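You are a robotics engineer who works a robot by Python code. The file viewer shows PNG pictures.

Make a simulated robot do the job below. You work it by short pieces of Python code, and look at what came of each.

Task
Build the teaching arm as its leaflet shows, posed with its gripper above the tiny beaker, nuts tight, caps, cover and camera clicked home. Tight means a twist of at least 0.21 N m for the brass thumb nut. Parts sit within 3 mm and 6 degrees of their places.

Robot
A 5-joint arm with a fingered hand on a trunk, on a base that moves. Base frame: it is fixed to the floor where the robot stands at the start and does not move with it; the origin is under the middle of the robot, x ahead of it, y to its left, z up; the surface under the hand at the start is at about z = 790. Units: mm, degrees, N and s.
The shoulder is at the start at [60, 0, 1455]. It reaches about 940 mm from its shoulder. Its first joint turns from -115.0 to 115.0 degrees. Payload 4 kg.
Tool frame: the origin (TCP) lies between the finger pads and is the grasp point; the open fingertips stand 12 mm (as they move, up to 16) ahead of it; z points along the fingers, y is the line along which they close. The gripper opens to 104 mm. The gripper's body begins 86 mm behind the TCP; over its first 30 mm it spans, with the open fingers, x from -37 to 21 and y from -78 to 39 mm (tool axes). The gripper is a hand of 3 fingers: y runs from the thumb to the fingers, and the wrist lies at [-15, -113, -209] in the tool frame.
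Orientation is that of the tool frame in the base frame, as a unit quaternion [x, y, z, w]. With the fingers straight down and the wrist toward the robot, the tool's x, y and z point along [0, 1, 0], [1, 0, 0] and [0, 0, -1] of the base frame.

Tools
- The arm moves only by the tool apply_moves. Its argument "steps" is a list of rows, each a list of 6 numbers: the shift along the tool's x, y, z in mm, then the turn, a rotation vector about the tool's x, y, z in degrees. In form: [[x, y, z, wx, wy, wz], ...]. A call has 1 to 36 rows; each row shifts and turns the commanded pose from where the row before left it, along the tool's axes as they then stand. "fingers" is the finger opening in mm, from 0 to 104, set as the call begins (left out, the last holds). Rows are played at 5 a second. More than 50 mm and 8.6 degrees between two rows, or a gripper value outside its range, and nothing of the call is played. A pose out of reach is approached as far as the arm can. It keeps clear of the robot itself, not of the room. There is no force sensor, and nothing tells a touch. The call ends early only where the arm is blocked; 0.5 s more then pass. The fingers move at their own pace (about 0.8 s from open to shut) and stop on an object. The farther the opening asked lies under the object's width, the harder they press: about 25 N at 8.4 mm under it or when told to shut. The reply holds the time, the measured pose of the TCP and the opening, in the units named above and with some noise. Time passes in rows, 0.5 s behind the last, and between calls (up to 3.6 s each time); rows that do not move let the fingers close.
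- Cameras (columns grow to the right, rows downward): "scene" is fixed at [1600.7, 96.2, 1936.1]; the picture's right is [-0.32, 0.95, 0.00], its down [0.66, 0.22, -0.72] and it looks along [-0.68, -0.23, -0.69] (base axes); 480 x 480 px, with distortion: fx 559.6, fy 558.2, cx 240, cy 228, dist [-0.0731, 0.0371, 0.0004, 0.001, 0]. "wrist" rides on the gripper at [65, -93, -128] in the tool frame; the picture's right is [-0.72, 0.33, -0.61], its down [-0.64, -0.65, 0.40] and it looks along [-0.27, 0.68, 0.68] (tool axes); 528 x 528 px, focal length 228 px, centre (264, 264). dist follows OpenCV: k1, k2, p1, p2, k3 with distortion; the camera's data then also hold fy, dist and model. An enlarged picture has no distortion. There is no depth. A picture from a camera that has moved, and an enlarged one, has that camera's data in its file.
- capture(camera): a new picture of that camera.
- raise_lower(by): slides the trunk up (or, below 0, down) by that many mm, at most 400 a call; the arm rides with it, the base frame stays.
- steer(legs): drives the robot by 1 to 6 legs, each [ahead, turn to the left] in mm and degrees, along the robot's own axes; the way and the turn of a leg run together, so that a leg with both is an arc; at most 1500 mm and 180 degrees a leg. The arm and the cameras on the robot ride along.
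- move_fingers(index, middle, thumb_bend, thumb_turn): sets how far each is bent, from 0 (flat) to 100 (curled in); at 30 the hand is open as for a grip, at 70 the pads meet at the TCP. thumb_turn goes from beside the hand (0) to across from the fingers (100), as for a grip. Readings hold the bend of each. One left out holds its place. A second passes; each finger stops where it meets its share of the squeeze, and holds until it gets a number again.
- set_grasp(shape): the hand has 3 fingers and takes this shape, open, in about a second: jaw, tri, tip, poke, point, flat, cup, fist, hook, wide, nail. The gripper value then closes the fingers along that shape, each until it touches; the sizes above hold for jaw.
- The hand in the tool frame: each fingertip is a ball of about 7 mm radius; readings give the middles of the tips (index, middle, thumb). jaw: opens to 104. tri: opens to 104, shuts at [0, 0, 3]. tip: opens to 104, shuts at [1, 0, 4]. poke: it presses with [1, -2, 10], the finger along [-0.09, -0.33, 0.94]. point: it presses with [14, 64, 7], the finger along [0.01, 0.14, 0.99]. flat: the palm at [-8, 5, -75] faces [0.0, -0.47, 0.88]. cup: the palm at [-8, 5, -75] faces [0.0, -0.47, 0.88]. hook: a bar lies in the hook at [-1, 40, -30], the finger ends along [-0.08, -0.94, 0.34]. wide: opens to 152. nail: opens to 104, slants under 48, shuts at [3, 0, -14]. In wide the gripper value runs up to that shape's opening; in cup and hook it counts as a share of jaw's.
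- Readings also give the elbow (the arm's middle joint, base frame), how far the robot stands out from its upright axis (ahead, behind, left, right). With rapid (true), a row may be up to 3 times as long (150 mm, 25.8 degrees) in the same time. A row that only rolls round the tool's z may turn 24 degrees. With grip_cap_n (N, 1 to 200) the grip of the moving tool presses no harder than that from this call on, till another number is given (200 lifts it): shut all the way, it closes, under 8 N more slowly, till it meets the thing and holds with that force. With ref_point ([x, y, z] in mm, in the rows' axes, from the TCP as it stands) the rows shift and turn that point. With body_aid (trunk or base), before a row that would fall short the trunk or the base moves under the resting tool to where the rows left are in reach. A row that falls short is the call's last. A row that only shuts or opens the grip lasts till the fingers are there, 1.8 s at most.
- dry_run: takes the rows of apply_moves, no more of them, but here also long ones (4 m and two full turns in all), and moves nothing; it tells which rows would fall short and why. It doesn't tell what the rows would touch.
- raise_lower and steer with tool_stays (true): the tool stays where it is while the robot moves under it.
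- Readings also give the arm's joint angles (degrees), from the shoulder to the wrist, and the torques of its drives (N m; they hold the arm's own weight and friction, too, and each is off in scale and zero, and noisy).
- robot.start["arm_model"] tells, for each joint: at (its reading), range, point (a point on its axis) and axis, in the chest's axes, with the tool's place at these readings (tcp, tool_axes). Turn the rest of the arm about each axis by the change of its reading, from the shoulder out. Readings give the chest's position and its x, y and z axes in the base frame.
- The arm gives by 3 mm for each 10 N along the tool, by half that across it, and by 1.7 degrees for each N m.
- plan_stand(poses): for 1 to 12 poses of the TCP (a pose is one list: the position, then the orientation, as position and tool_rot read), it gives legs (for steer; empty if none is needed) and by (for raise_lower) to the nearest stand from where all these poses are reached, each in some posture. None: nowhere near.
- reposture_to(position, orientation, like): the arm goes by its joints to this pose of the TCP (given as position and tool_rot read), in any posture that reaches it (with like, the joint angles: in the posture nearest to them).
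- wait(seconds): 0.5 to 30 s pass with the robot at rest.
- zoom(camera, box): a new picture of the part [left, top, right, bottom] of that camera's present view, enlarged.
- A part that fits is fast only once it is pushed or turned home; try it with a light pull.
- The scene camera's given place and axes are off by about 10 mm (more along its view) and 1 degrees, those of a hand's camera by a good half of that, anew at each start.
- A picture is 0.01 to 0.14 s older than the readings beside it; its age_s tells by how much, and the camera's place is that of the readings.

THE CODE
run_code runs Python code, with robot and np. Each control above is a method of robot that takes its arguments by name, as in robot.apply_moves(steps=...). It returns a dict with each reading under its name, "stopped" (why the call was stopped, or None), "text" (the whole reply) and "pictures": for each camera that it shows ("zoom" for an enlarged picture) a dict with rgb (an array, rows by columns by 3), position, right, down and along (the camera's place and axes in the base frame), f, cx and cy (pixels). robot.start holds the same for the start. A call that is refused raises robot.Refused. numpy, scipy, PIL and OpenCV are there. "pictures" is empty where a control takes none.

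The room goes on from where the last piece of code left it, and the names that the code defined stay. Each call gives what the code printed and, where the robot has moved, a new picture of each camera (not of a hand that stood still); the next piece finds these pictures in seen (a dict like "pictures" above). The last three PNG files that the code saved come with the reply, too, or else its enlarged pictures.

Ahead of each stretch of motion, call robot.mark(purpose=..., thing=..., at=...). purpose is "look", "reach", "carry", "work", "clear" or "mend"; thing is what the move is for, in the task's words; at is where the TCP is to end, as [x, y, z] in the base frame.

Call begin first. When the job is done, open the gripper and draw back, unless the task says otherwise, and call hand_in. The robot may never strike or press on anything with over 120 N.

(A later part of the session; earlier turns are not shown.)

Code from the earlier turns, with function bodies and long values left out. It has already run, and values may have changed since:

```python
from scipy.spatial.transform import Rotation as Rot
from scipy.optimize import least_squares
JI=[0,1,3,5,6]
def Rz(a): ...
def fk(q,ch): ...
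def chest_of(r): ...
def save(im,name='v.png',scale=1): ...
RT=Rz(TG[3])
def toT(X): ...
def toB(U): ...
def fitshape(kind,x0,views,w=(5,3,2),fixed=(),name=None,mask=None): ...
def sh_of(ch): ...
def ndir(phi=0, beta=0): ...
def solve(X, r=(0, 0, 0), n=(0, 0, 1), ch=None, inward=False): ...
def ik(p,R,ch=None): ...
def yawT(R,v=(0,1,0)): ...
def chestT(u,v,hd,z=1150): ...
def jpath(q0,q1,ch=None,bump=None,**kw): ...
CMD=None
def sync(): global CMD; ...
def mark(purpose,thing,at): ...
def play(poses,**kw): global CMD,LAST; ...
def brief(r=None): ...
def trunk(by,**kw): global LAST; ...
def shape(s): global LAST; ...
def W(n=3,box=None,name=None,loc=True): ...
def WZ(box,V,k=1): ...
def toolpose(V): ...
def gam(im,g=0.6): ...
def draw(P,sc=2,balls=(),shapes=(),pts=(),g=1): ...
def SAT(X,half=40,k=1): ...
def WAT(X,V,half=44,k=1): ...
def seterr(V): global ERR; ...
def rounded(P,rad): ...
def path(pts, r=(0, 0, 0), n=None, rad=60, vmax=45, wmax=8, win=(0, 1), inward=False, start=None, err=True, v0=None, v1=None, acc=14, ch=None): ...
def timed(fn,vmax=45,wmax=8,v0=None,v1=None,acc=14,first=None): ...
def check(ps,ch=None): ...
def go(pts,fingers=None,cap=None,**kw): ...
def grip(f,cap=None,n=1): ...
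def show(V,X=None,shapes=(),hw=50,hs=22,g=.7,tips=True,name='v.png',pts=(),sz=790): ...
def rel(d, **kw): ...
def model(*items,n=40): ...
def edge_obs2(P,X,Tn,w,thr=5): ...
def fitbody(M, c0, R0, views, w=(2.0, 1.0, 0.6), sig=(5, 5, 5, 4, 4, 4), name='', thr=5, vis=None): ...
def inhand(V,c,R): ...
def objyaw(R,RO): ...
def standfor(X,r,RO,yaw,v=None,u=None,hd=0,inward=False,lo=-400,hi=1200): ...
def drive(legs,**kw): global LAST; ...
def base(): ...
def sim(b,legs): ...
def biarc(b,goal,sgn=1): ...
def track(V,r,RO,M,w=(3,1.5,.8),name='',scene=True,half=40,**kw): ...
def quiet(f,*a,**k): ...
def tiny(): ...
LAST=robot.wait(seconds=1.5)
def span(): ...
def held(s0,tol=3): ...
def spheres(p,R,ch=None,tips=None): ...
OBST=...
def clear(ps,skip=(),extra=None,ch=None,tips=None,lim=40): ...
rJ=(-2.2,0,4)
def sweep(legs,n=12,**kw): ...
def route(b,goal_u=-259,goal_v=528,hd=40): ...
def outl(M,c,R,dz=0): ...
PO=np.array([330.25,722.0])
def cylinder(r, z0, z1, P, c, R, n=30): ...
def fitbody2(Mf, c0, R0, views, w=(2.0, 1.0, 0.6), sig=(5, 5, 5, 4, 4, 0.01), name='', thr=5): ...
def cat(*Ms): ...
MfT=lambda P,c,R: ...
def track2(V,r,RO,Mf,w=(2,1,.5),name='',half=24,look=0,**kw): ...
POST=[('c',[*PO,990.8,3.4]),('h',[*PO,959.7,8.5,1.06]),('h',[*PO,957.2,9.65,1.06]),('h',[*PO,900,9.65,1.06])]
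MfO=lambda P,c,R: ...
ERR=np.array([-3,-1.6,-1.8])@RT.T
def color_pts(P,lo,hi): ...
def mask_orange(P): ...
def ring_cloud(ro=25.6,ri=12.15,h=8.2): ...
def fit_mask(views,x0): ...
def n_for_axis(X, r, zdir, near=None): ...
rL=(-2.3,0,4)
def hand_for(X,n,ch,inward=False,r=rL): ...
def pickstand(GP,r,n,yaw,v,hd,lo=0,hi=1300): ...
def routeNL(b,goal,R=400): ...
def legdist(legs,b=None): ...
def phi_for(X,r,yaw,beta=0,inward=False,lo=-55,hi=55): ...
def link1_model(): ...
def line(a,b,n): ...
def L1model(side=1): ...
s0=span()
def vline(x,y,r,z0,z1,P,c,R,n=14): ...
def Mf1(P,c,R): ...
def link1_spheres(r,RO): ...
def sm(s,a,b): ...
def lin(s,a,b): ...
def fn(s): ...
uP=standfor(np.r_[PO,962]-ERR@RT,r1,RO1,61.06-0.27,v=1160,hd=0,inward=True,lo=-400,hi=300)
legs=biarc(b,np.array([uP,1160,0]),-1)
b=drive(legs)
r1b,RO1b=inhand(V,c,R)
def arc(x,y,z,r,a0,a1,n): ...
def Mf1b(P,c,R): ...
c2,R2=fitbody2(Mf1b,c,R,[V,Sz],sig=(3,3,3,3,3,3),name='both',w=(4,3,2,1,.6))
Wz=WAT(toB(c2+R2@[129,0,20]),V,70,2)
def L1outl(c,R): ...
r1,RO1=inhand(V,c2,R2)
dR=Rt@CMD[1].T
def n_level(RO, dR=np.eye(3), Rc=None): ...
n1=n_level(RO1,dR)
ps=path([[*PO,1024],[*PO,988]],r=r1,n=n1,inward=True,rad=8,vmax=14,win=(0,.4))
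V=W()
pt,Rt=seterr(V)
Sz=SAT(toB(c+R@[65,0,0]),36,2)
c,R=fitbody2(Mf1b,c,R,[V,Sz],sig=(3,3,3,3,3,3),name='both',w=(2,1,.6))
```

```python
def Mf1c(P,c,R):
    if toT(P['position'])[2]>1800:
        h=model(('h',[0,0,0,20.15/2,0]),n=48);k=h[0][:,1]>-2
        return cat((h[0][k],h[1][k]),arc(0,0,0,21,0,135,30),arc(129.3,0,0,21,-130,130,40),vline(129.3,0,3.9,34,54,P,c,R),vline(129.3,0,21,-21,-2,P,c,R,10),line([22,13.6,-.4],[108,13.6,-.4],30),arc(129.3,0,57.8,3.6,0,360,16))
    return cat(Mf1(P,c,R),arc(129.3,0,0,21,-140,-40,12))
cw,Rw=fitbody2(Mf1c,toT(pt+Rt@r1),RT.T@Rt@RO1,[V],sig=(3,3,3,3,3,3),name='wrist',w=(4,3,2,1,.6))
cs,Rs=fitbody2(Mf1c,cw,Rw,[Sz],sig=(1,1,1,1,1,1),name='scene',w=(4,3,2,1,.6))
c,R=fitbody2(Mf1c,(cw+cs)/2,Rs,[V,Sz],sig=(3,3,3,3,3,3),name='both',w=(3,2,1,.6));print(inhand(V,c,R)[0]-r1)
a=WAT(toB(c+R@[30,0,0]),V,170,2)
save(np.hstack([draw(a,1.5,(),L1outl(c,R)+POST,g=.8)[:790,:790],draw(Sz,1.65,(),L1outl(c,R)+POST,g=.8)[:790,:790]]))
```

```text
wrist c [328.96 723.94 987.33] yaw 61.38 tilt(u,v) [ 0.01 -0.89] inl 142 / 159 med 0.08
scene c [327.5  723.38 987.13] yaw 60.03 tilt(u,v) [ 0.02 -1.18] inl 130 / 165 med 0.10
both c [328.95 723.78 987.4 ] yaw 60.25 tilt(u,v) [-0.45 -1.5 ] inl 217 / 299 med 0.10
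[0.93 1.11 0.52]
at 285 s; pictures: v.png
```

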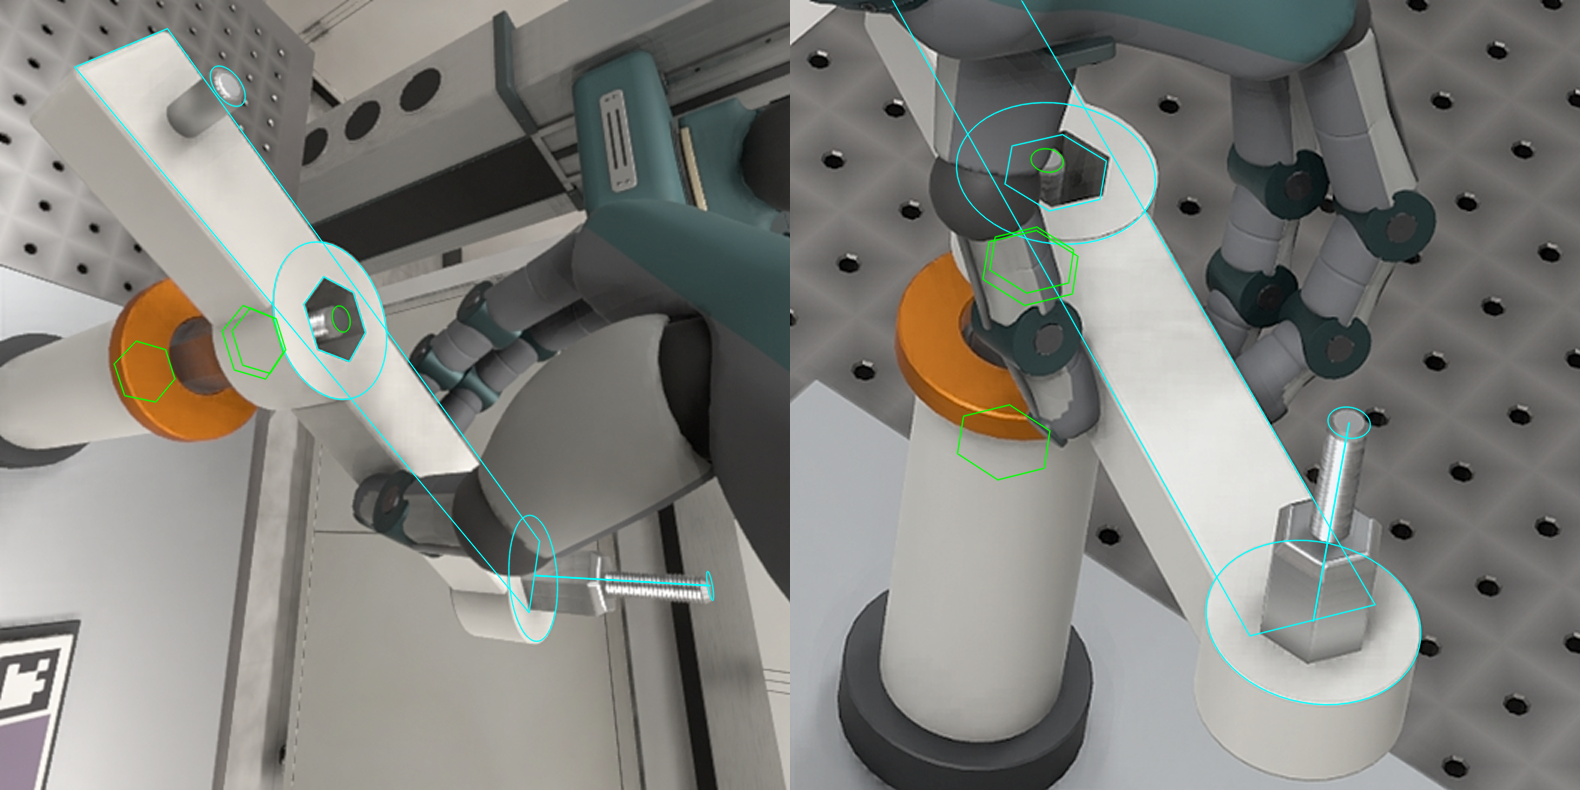

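```python
Wz=WAT(toB([*PO,990]),V,30,2);Sz2=SAT(toB([*PO,990]),12,2)
x=fitshape('c',[*PO,990.8,3.5],[Wz,Sz2],name='stud top',w=(12,8,5))
save(np.hstack([draw(Wz,1.2,(),[('c',x)],g=.8)[:570,:570],draw(Sz2,1.2,(),[('c',x)],g=.8)[:570,:570]]))
print(np.array(LAST['joint torques'])[JI])
```

```text
stud top [329.99 722.81 989.33   2.99] n 101 med 0.32
[  0.15 -31.97  -5.17   0.72  -0.04]
at 285 s; pictures: v.png
```

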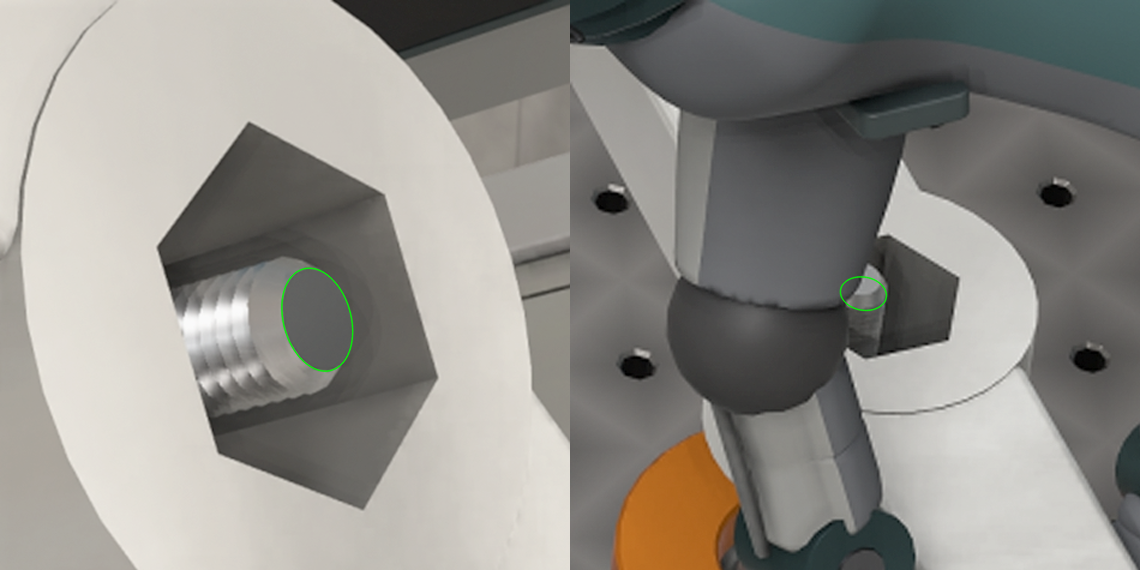

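```python
Rm_=Rot.from_rotvec(np.radians([1.15,-0.2,0])).as_matrix()@Rz(60.6)   # tilt(u,v)=(-0.2,-1.15)
print(np.degrees(Rm_[:2,2]))
r1,RO1=inhand(V,np.array([328.8,723.8,987.3]),Rm_);pt,Rt=toolpose(V);dR=Rt@CMD[1].T
n1=n_level(RO1,dR)
X=toT(CMD[0]+CMD[1]@r1)
ps=path([X+[2.1,-2.0,-1],X+[2.1,-2.0,-13]],r=r1,n=n1,inward=True,rad=1,vmax=4,v0=2.5,v1=3,win=(0,.25),err=False);check(ps)
print('yaw',objyaw(dR@ps[-1][1],RO1))
play(ps);brief();held(s0)
V=W();pt,Rt=seterr(V)
c=toT(pt+Rt@r1);R=RT.T@Rt@RO1
Sz=SAT(toB(c+R@[65,0,0]),36,2)
c,R=fitbody2(Mf1c,c,R,[V,Sz],sig=(3,3,3,3,3,3),name='both',w=(4,3,2,1,.6));print(inhand(V,c,R)[0]-r1)
a=WAT(toB(c+R@[10,0,-10]),V,120,2)
save(np.hstack([draw(a,1.5,(),L1outl(c,R)+POST,g=.8)[:790,:790],draw(Sz,1.65,(),L1outl(c,R)+POST,g=.8)[:790,:790]]))
```

```text
[-0.2  -1.15]
rows 5 q range [ 50.77  54.5   63.23 101.72 151.33] [ 50.95  55.67  63.49 103.56 152.62] ok
yaw 59.81978031486953
t 287 T [354.64 770.52 968.7 ] gap 19.6 q [ 50.8  55.8  63.3 101.9 152.6] yawT 149.7 tips [[6.2, 13.6, 5.1], [-11.0, 14.8, 2.5], [0.7, -23.2, 2.8]] bend [63.0, 64.0, 58.0, 100.0]
   meas-cmd (T) [0.11 0.48 1.12] rot [0.16 0.17 0.02] tq [ -0.93 -31.86  -5.03   0.52  -0.03]
locate n 68 rms 0.40 shift(T) [ 0.33 -4.38 -0.68] rot [0.04 0.07 0.06]
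true T [353.82 767.78 967.8 ] ERR(T) [-0.71 -2.26  0.22] rot err(T) [0.15 0.32 0.06]
both c [331.26 722.83 978.11] yaw 59.69 tilt(u,v) [1.35 3.55] inl 206 / 312 med 0.18
[-2.13 -0.06 -3.47]
at 287 s; pictures: scene, wrist, v.png
```

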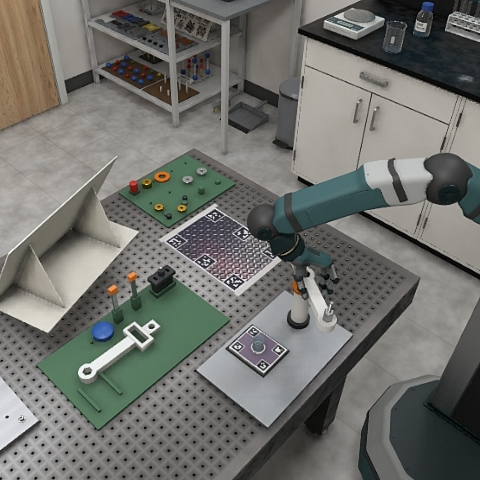

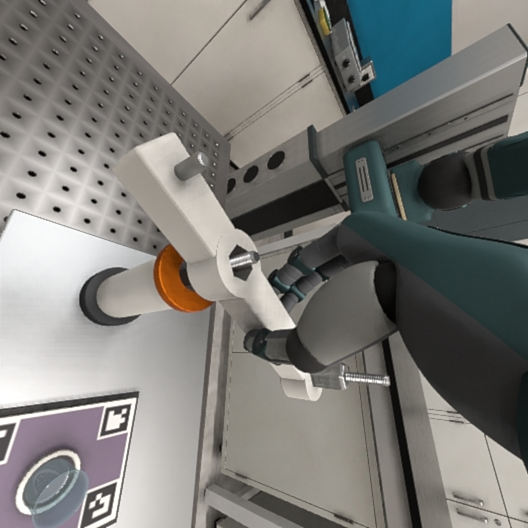

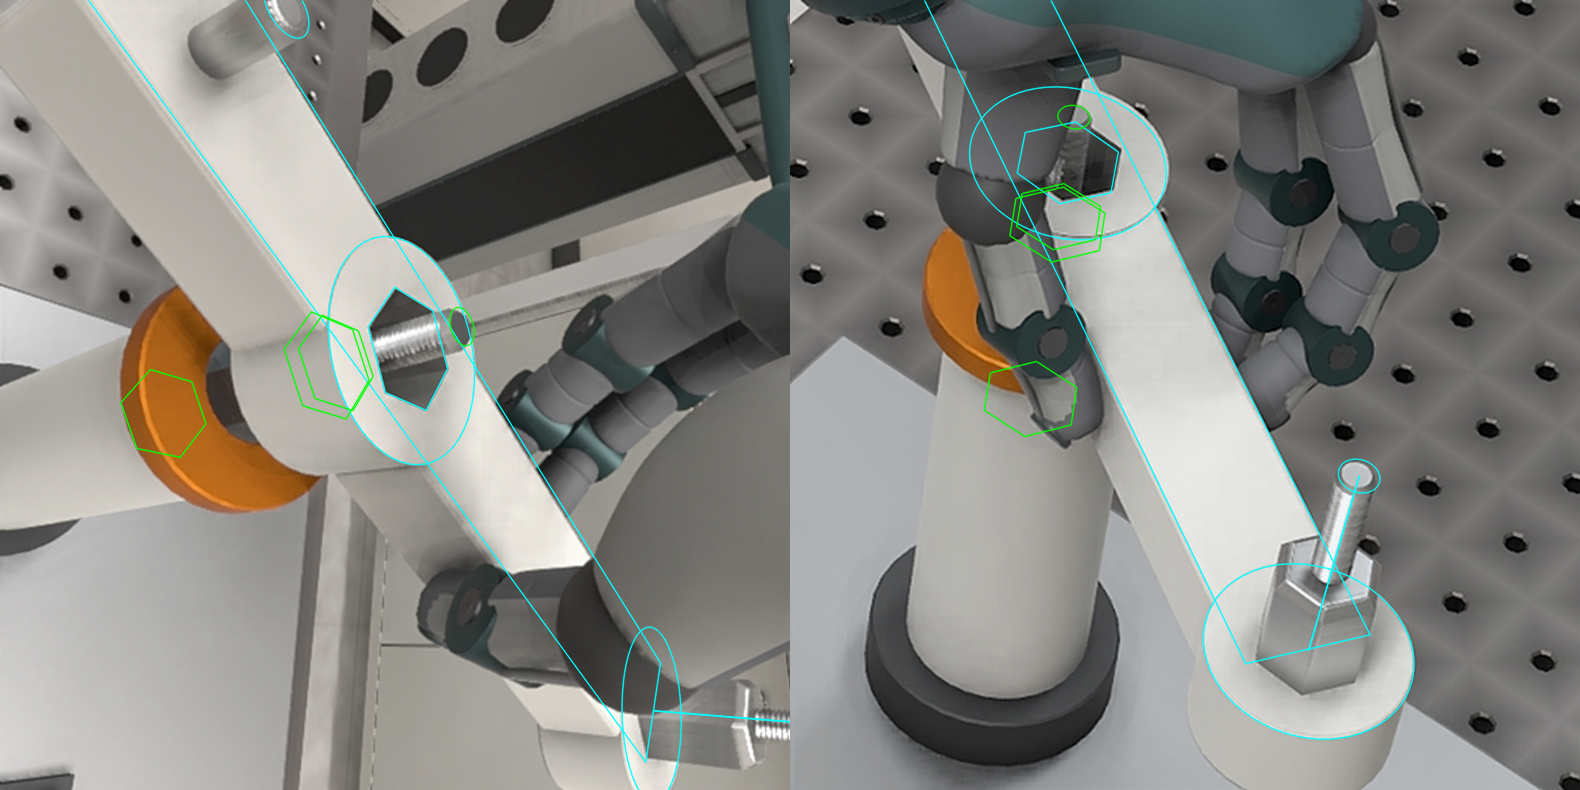

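```python
cw,Rw=fitbody2(Mf1c,c,R,[V],sig=(3,3,3,3,3,3),name='wrist',w=(2,1,.6))
t=np.linspace(0,2*np.pi,90);ci=np.c_[np.cos(t),np.sin(t),0*t]
a=WAT(toB(cw+Rw@[0,0,-18]),V,55,2)
sh=[('x',toB(cw+(21*ci+[0,0,z])@Rw.T)) for z in (0,-20,-24)]
b=WAT(toB(cw+Rw@[129,0,-12]),V,45,2)
sh2=[('x',toB(cw+(21*ci+[129.3,0,z])@Rw.T)) for z in (0,-20,-24)]
save(np.hstack([draw(a,1.5,(),sh+POST,g=.8)[:790,:790],draw(b,1.5,(),sh2,g=.8)[:790,:790]]))
print(toT(pt+Rt@r1), toT(pt+Rt@np.array(rL)))
```

```text
wrist c [331.44 722.69 978.38] yaw 59.92 tilt(u,v) [1.55 3.09] inl 132 / 155 med 0.09
[330.66 722.02 974.16] [355.5  770.73 964.67]
at 287 s; pictures: v.png
```

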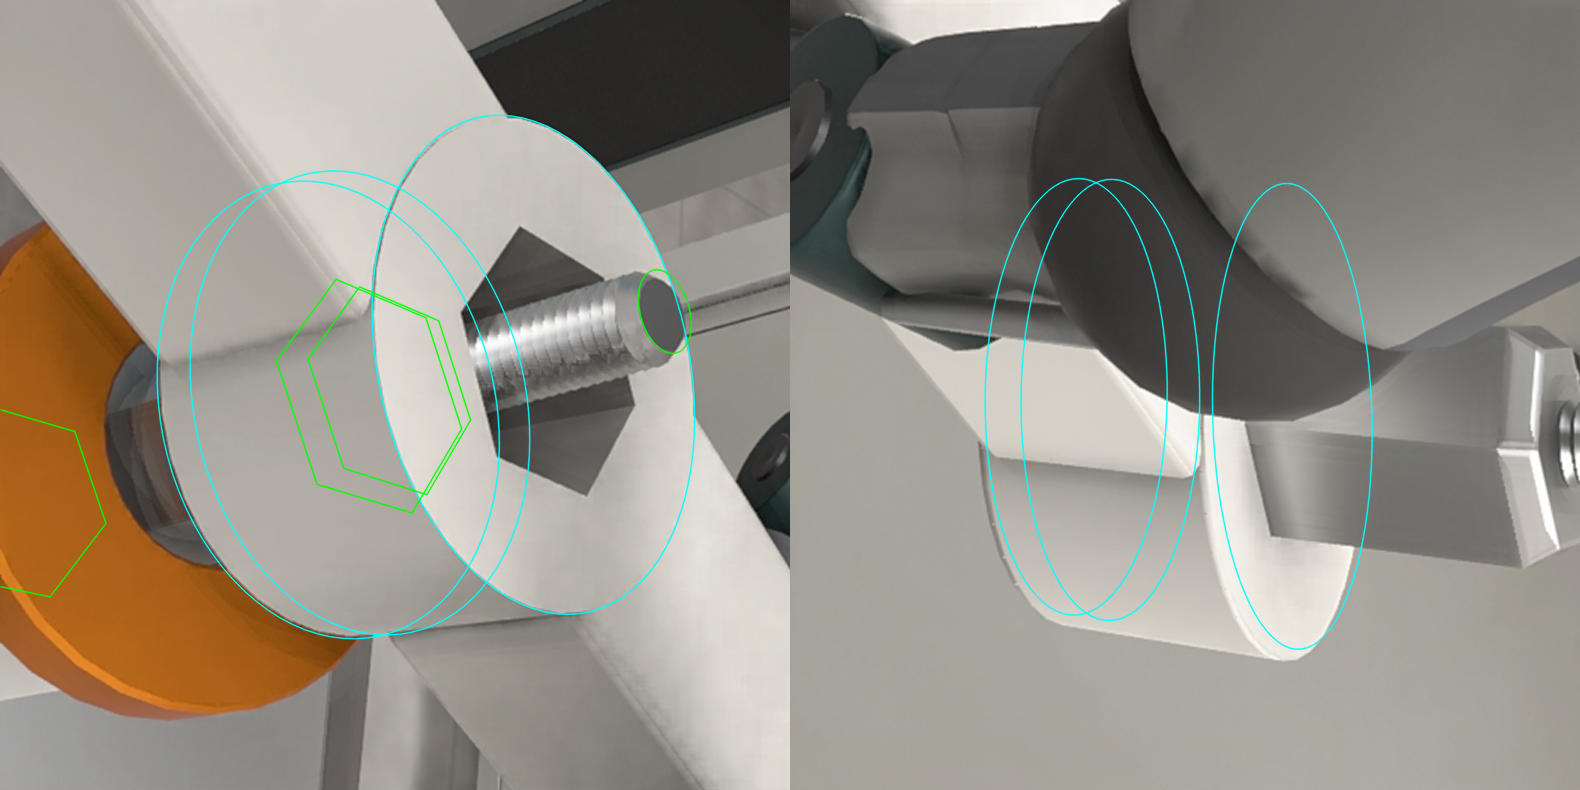

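```python
def avgpose(a,b): return (a[0]+b[0])/2,Rot.from_matrix([a[1],b[1]]).mean().as_matrix()
cm,Rm_=avgpose((c,R),(cw,Rw))
r1,RO1=inhand(V,cm,Rm_);pt,Rt=toolpose(V);dR=Rt@CMD[1].T
rb=r1+RO1@[0,0,-22]
n1=n_level(RO1,dR)
X=toT(CMD[0]+CMD[1]@rb);print(toT(pt+Rt@rb))
ps=path([X+[0,0,-7]],r=rb,n=n1,inward=True,rad=1,vmax=3,wmax=1.2,v0=3,v1=2,win=(0,.45),err=False);check(ps)
print('yaw',objyaw(dR@ps[-1][1],RO1))
play(ps);brief();held(s0)
def look1():
    global V,Sz,c,R,pt,Rt,cw,Rw
    V=W();pt,Rt=seterr(V)
    c=toT(pt+Rt@r1);R=RT.T@Rt@RO1;print('rigid',c)
    Sz=SAT(toB(c+R@[65,0,0]),36,2)
    cw,Rw=fitbody2(Mf1c,c,R,[V],sig=(3,3,3,3,3,3),name='wrist',w=(5,4,3,2,1,.6))
    c,R=fitbody2(Mf1c,cw,Rw,[V,Sz],sig=(3,3,3,3,3,3),name='both',w=(3,2,1,.6));print(inhand(V,c,R)[0]-r1)
    a=WAT(toB(c+R@[10,0,-10]),V,120,2)
    save(np.hstack([draw(a,1.5,(),L1outl(c,R)+POST,g=.8)[:790,:790],draw(Sz,1.65,(),L1outl(c,R)+POST,g=.8)[:790,:790]]))
look1()
```

```text
[330.79 721.48 956.29]
rows 6 q range [ 50.75  55.7   61.61 101.74 147.9 ] [ 51.33  57.32  63.34 103.85 152.63] ok
yaw 62.748060793189836
t 289 T [351.11 771.39 965.  ] gap 19.8 q [ 51.4  57.4  61.5 103.8 148. ] yawT 152.5 tips [[6.2, 13.6, 5.1], [-11.0, 14.8, 2.5], [0.7, -22.4, 2.4]] bend [63.0, 64.0, 58.0, 100.0]
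   meas-cmd (T) [-0.71  1.    1.18] rot [ 0.08  0.23 -0.23] tq [  0.86 -31.84  -5.4    0.69   0.03]
locate n 67 rms 0.30 shift(T) [ 0.44 -3.85 -2.14] rot [0.09 0.09 0.03]
true T [350.82 767.35 963.7 ] ERR(T) [-1.   -3.04 -0.13] rot err(T) [ 0.1   0.4  -0.14]
rigid [330.34 720.78 971.  ]
wrist c [330.34 721.04 969.23] yaw 62.16 tilt(u,v) [-2.19 -0.38] inl 120 / 172 med 0.12
both c [330.16 721.14 969.31] yaw 62.50 tilt(u,v) [-1.07 -1.15] inl 208 / 294 med 0.13
[0.39 0.28 1.67]
at 289 s; pictures: scene, wrist, v.png
```

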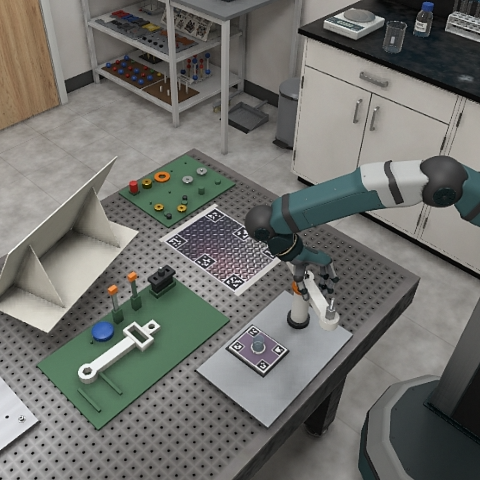

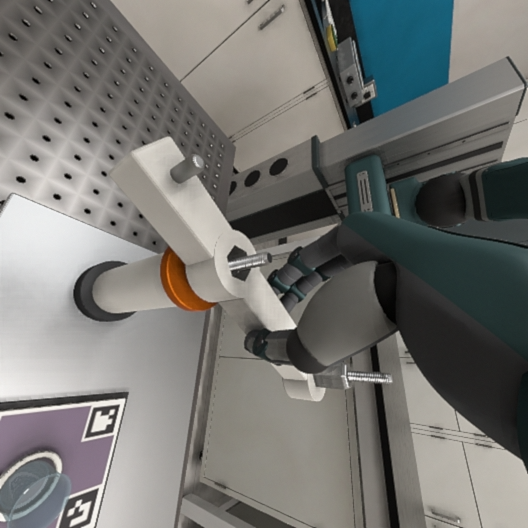

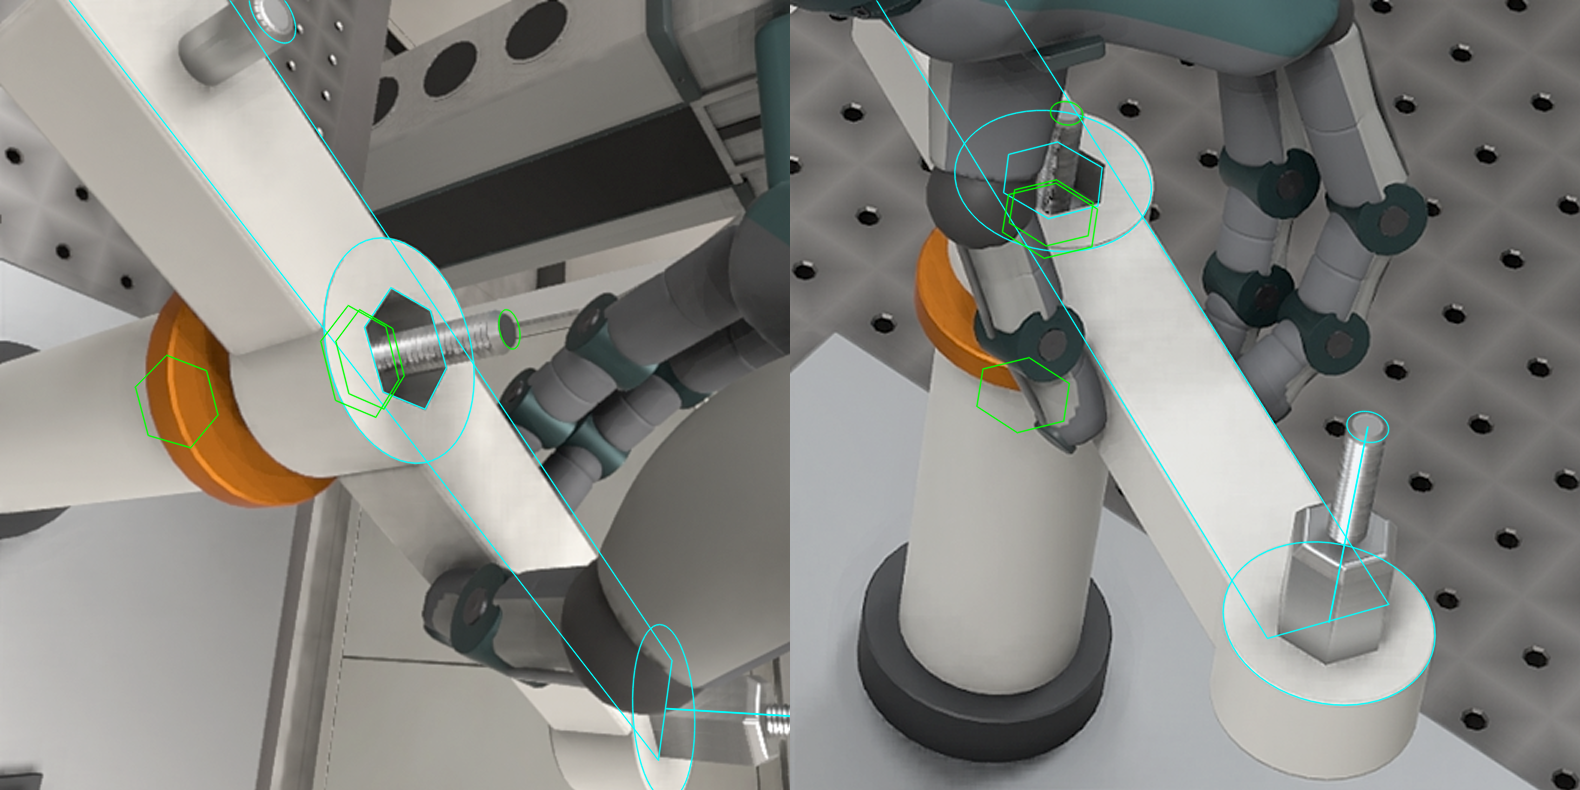

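```python
cm,Rm_=avgpose((c,R),(cw,Rw))
r1,RO1=inhand(V,cm,Rm_);dR=Rt@CMD[1].T
rb=r1+RO1@[0,0,-17]
n1=n_level(RO1,dR)
X=toT(CMD[0]+CMD[1]@rb);print(toT(pt+Rt@rb))
ps=path([X+[0,0.3,-8.5]],r=rb,n=n1,inward=True,rad=1,vmax=3,wmax=1.2,v0=2.5,v1=1.5,win=(0.3,1),err=False);check(ps)
print('yaw',objyaw(dR@ps[-1][1],RO1))
play(ps);brief();held(s0)
look1()
```

```text
[330.74 721.31 952.27]
rows 4 q range [ 51.04  57.33  60.71 103.39 147.87] [ 51.37  58.74  61.65 103.66 150.47] ok
yaw 60.727573805976334
t 290 T [352.38 771.72 954.9 ] gap 19.9 q [ 51.2  58.6  61.  103.3 150.2] yawT 151.1 tips [[6.2, 13.6, 5.1], [-11.0, 14.8, 2.5], [0.7, -22.4, 2.4]] bend [63.0, 64.0, 58.0, 100.0]
   meas-cmd (T) [-1.03  1.47  0.76] rot [ 0.05 -0.26  0.06] tq [  0.44 -33.1   -5.47   0.6    0.01]
locate n 66 rms 0.39 shift(T) [-0.15 -4.69 -1.21] rot [0.01 0.11 0.16]
true T [351.9  766.74 954.47] ERR(T) [-1.51 -3.51  0.34] rot err(T) [-0.06 -0.06  0.07]
rigid [330.34 721.08 961.2 ]
wrist c [330.62 721.19 961.45] yaw 61.08 tilt(u,v) [-1.23  0.82] inl 112 / 173 med 0.10
both c [330.5  721.26 961.65] yaw 61.34 tilt(u,v) [-0.28  0.15] inl 188 / 297 med 0.16
[-0.37 -0.03 -0.35]
at 290 s; pictures: scene, wrist, v.png
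```

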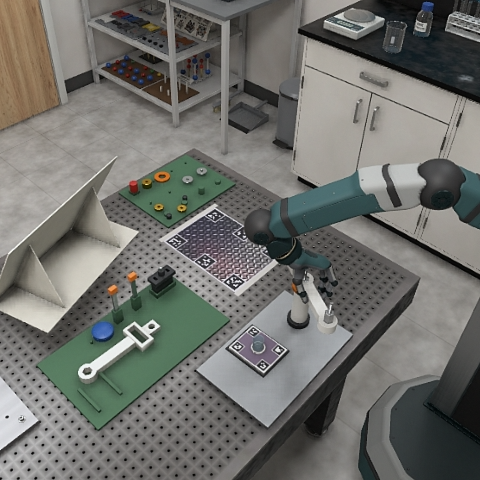

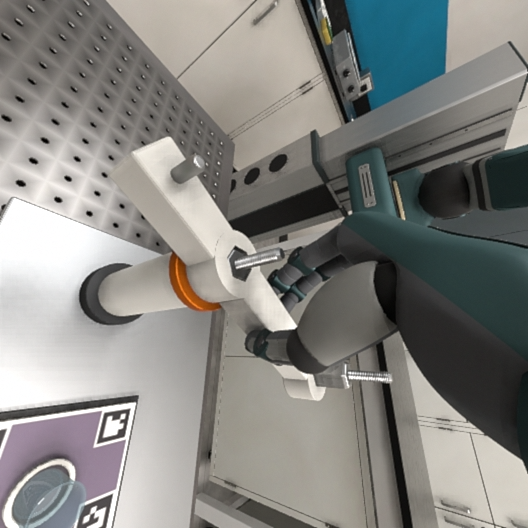

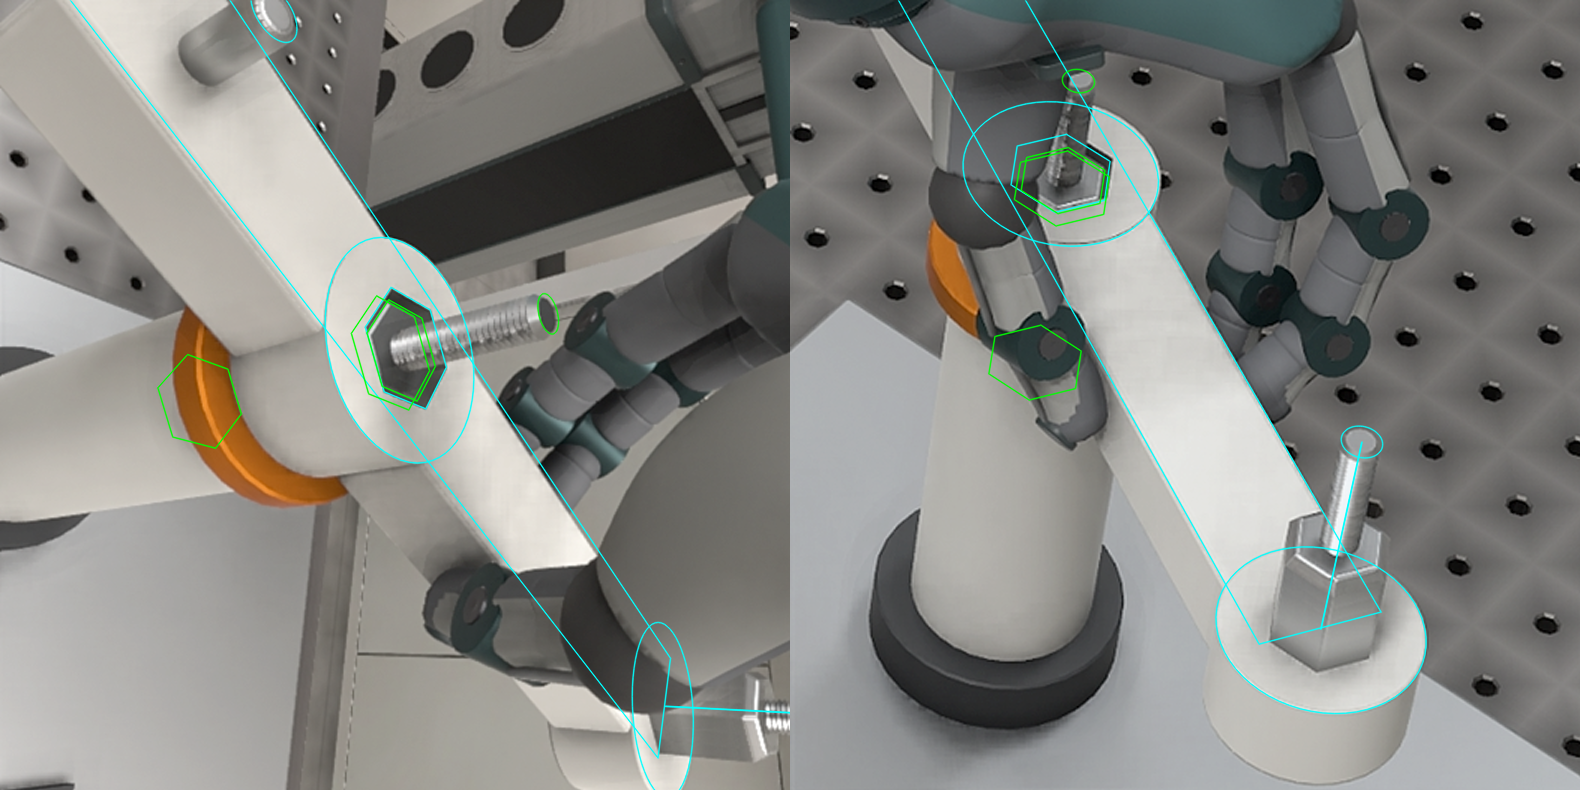

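```python
def link1_obst(yaw=61.06,z=961.5):
    for k in list(OBST):
        if k.startswith('L1'): OBST.pop(k)
    d=Rz(yaw)[:2,0];P0=np.array(PO)
    for x in range(-60,125,15): OBST['L1_%d'%x]=(*(P0+x*d),z-24,z,14.5)
    OBST['L1hub']=(*P0,z-24,z,21);OBST['L1el']=(*(P0+129.3*d),z-24,z,21)
    OBST['L1hex']=(*(P0+129.3*d),z,z+28,11.2);OBST['L1stud']=(*(P0+129.3*d),z,z+58,4);OBST['L1pin']=(*(P0-57.7*d),z,z+16,4)
link1_obst()
rel([0,0,-0.8],r=rb,inward=True,vmax=2)
mark('clear','upper link (link 1)',toB([20,730,1070]))
grip(46,n=2);brief()
look1()
# plan the way out
ch=chest_of(LAST);q0=ik(*CMD)
qU=ik(*solve(CMD[0]+[0,0,62],(0,0,0),CMD[1].T@[0,0,-1.],inward=True))
chN=chestT(-300,530,40)
qC=ik(*solve(toB([10,250,1060]),rJ,(0,0,1),chN),chN);print(q0,qU,qC)
def fn(s):
    a=sm(s,0,.28)*0+lin(s,0,.2);w=lin(s,.13,1);w=w*w/(w+.12)*1.12
    return fk(q0+(qU-q0)*a+(qC-qU)*w+np.array([0,-8,0,0,0])*4*w*(1-w),ch)
ps=timed(fn,vmax=45,wmax=8,first=CMD);check(ps);clear(ps,lim=25)
print([toT(p).round(0) for p,_ in ps[::2]])
```

```text
t 292 T [352.25 771.77 954.5 ] gap 46.1 q [ 51.2  58.5  61.1 103.2 150.2] yawT 151.0 tips [[5.2, 29.9, 4.3], [-10.2, 29.4, 4.3], [-0.3, -30.7, 3.2]] bend [52.0, 53.0, 53.0, 100.0]
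   meas-cmd (T) [-1.15  1.52  1.16] rot [-0.1  -0.23 -0.06] tq [ -0.36 -30.82  -4.93   0.61   0.06]
locate n 63 rms 0.40 shift(T) [-0.1  -4.58 -1.16] rot [0.01 0.1  0.19]
true T [351.71 766.86 954.12] ERR(T) [-1.69 -3.39  0.78] rot err(T) [-0.07 -0.04  0.06]
rigid [330.15 721.2  960.85]
wrist c [330.75 721.71 960.76] yaw 61.06 tilt(u,v) [-0.78  2.03] inl 123 / 170 med 0.12
both c [330.72 721.75 960.95] yaw 61.39 tilt(u,v) [-0.1   1.45] inl 190 / 302 med 0.18
[-0.74 -0.24  0.15]
[ 51.02  58.8   60.74 103.48 150.49] [ 51.01  53.89  59.45 109.67 150.48] [ 92.14  -3.29 136.97   9.32  -0.  ]
rows 23 q range [51.01 -3.29 60.18  9.32 -0.01] [ 92.15  58.8  136.97 107.02 150.49] ok
clear {'ring': (24, 0, 10), 'L1_15': (22, 1, 10), 'L1_30': (11, 0, 12), 'L1_45': (5, 0, 12), 'L1_60': (6, 1, 12), 'L1_75': (12, 1, 11), 'L1_90': (20, 0, 11)}
[array([353., 770., 953.]), array([354., 770., 981.]), array([ 344.,  753., 1034.]), array([ 325.,  732., 1059.]), array([ 299.,  716., 1082.]), array([ 267.,  705., 1099.]), array([ 229.,  701., 1109.]), array([ 187.,  702., 1111.]), array([ 141.,  710., 1104.]), array([  94.,  723., 1090.]), array([  51.,  742., 1072.]), array([  35.,  750., 1065.])]
at 292 s; pictures: scene, wrist, v.png
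```

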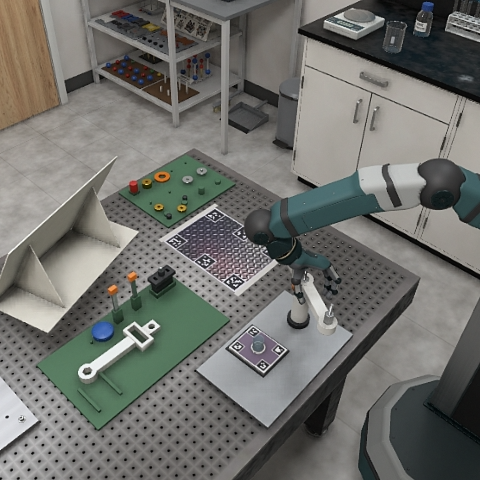

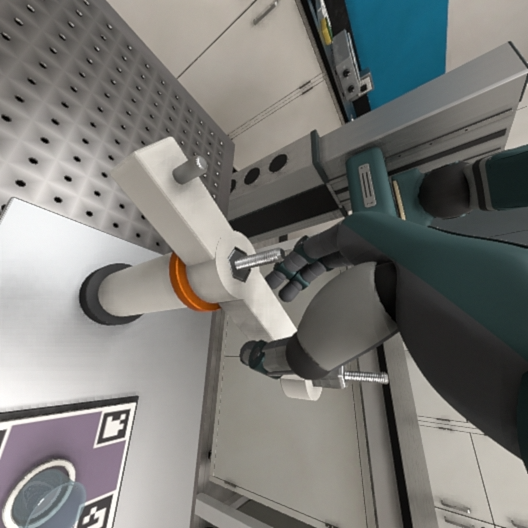

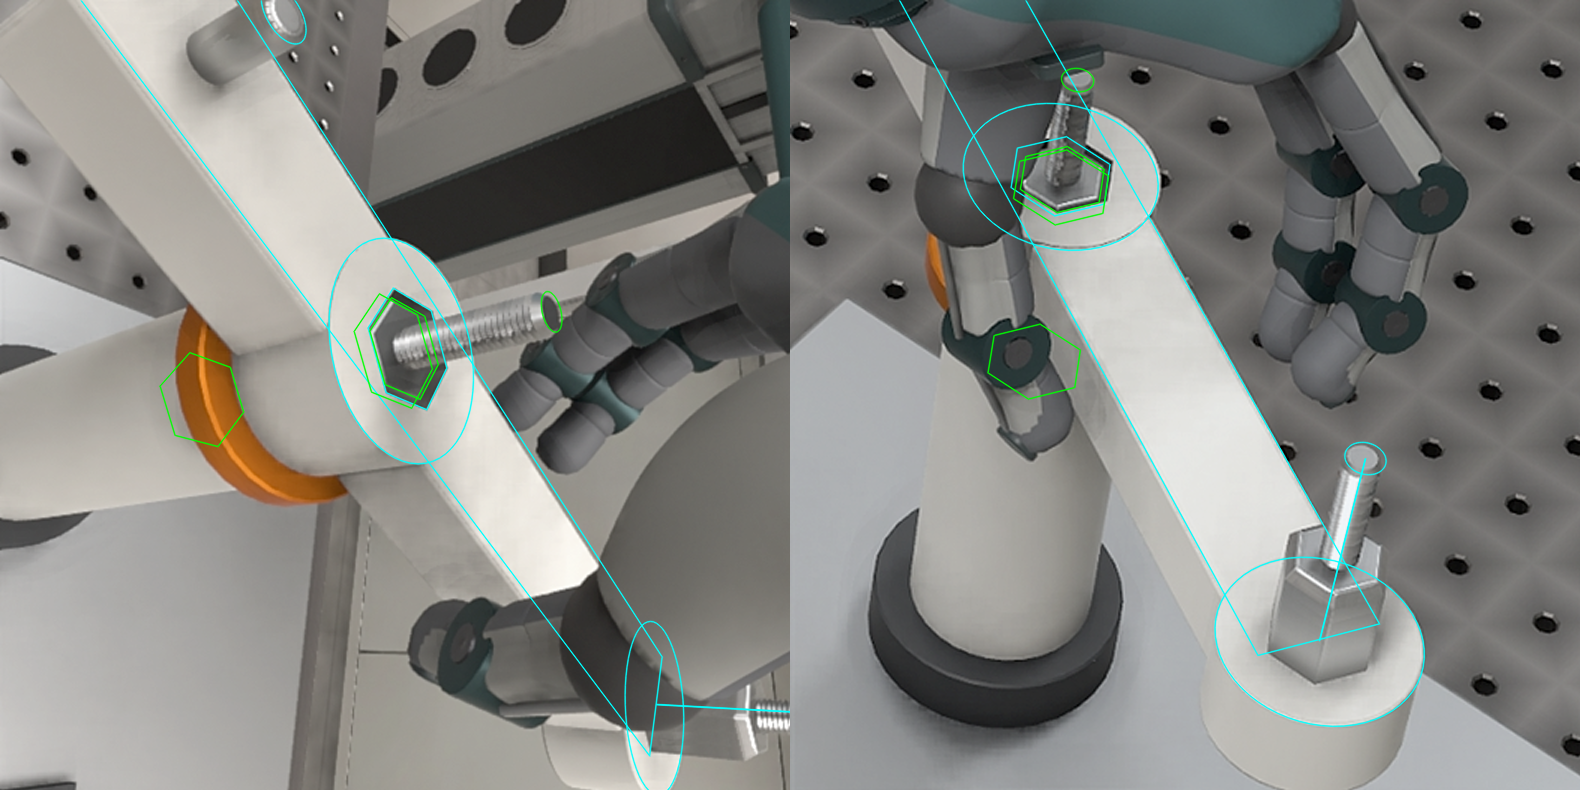

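```python
play(ps);brief()
def routeLN(b,goal,R=None):
    t=90-b[2]
    def f(x): return (sim(b,[[-x[0]*np.radians(t),t],[-x[1],0]]))[:2]-goal[:2]
    x=least_squares(f,[300,300]).x;return [[-x[0]*np.radians(t),t],[-x[1],0],[0,goal[2]-90]]
legs=routeLN(base(),np.array([-300,530,40]));print(legs)
cl=sweep(legs);legdist(legs)
assert cl>25
mark('reach','steel washer',toB([122.8,98.9,811]))
b=drive(legs);brief()
V=W();pt,Rt=seterr(V)
save(V,'v.png',0.6)
```

```text
t 297 T [  30.73  750.36 1065.3 ] gap 46.6 q [ 92.3  -3.  136.7   9.2  -0.1] yawT -93.3 tips [[5.2, 29.9, 4.3], [-11.0, 29.8, 2.8], [-0.3, -30.7, 3.2]] bend [52.0, 53.0, 53.0, 100.0]
   meas-cmd (T) [-1.59 -1.21  1.54] rot [-0.12 -0.02 -0.08] tq [  0.06 -10.7   -5.29  -0.53  -0.02]
[[np.float64(-440.1607157775063), np.float64(91.20725643951863)], [np.float64(-360.54291022847934), 0], [0, np.int64(-50)]]
sweep clearance 166 at [-300.    595.55   90.  ] end [-300.  530.   40.]
min dist to leg 370, to table edge 263
base [-278.66  529.36   41.59] stopped None
t 306 T [  37.61  257.15 1063.8 ] gap 46.6 q [ 92.3  -3.  136.7   9.2  -0.4] yawT -50.6 tips [[5.2, 29.9, 4.3], [-11.0, 29.8, 2.8], [-0.3, -30.7, 3.2]] bend [52.0, 53.0, 53.0, 100.0]
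   meas-cmd (T) [0. 0. 0.] rot [0. 0. 0.] tq [ -0.67 -10.63  -5.63  -0.56   0.02]
locate n 140 rms 0.22 shift(T) [-0.1  -0.95 -0.63] rot [ 0.04 -0.02  0.01]
true T [  38.97  257.3  1063.92] ERR(T) [1.36 0.15 0.12] rot err(T) [ 0.04 -0.17  0.07]
at 306 s; pictures: scene, wrist, v.png
```

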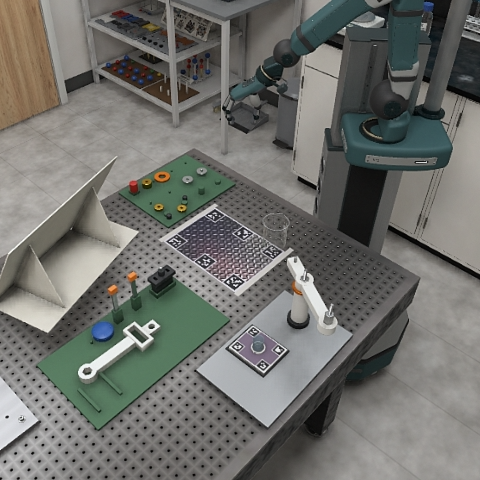

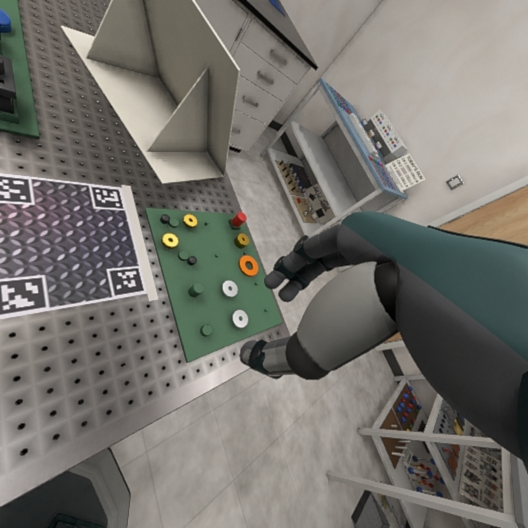

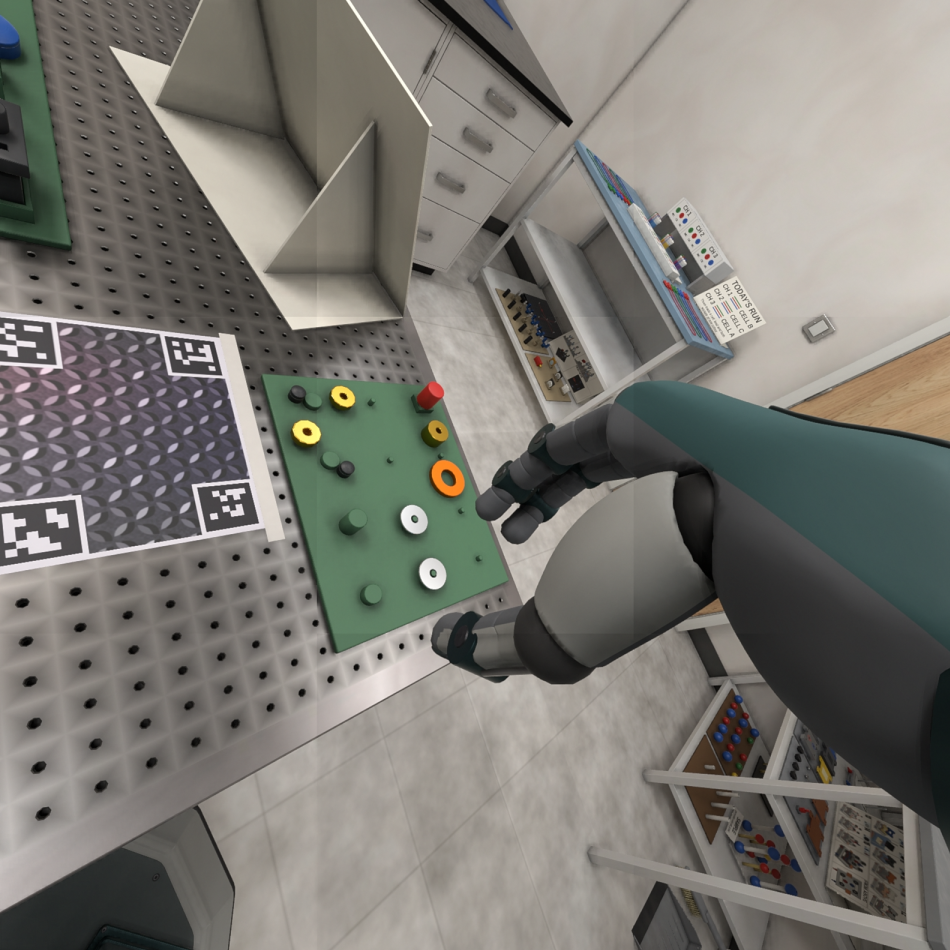

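```python
VT1=V
a=WAT(toB([90,99,805]),V,44,2);b=SAT(toB([90,99,805]),22,2)
c_=WAT(toB([255,165,805]),V,44,2);d=SAT(toB([250,165,805]),24,2)
sh=[('c',[122.8,98.9,808.5,17.6]),('c',[58.2,99,808.5,17.6]),('c',[283.1,139.4,810.9,14.1]),('c',[237.5,193.7,810.9,14.1])]
save(np.vstack([np.hstack([draw(a,1.5,(),sh,g=.8)[:790,:790],draw(b,1.65,(),sh,g=.8)[:790,:790]]),np.hstack([draw(c_,1.5,(),sh,g=.8)[:790,:790],draw(d,1.65,(),sh,g=.8)[:790,:790]])]))
def MfL1s(P,c,R):
    return cat(link1_model(),arc(129.3,0,0,21,-130,130,40),vline(129.3,0,3.9,34,54,P,c,R),vline(129.3,0,21,-21,-2,P,c,R,10),line([22,13.6,-.4],[108,13.6,-.4],30),line([-22,13.6,-.4],[-72,13.6,-.4],20),line([-74.2,-12,-.4],[-74.2,12,-.4],12),arc(129.3,0,57.8,3.6,0,360,16))
Sz=SAT(toB(np.r_[PO,961]+Rz(61)@[30,0,0]),48,2)
cL1,RL1_=fitbody2(MfL1s,np.r_[PO,961],R,[Sz],sig=(.3,.3,.3,2,2,3),name='link1',w=(3,2,1,.6))
```

```text
link1 c [329.99 721.82 961.04] yaw 61.12 tilt(u,v) [-0.14  1.65] inl 166 / 225 med 0.13
at 306 s; pictures: v.png
```

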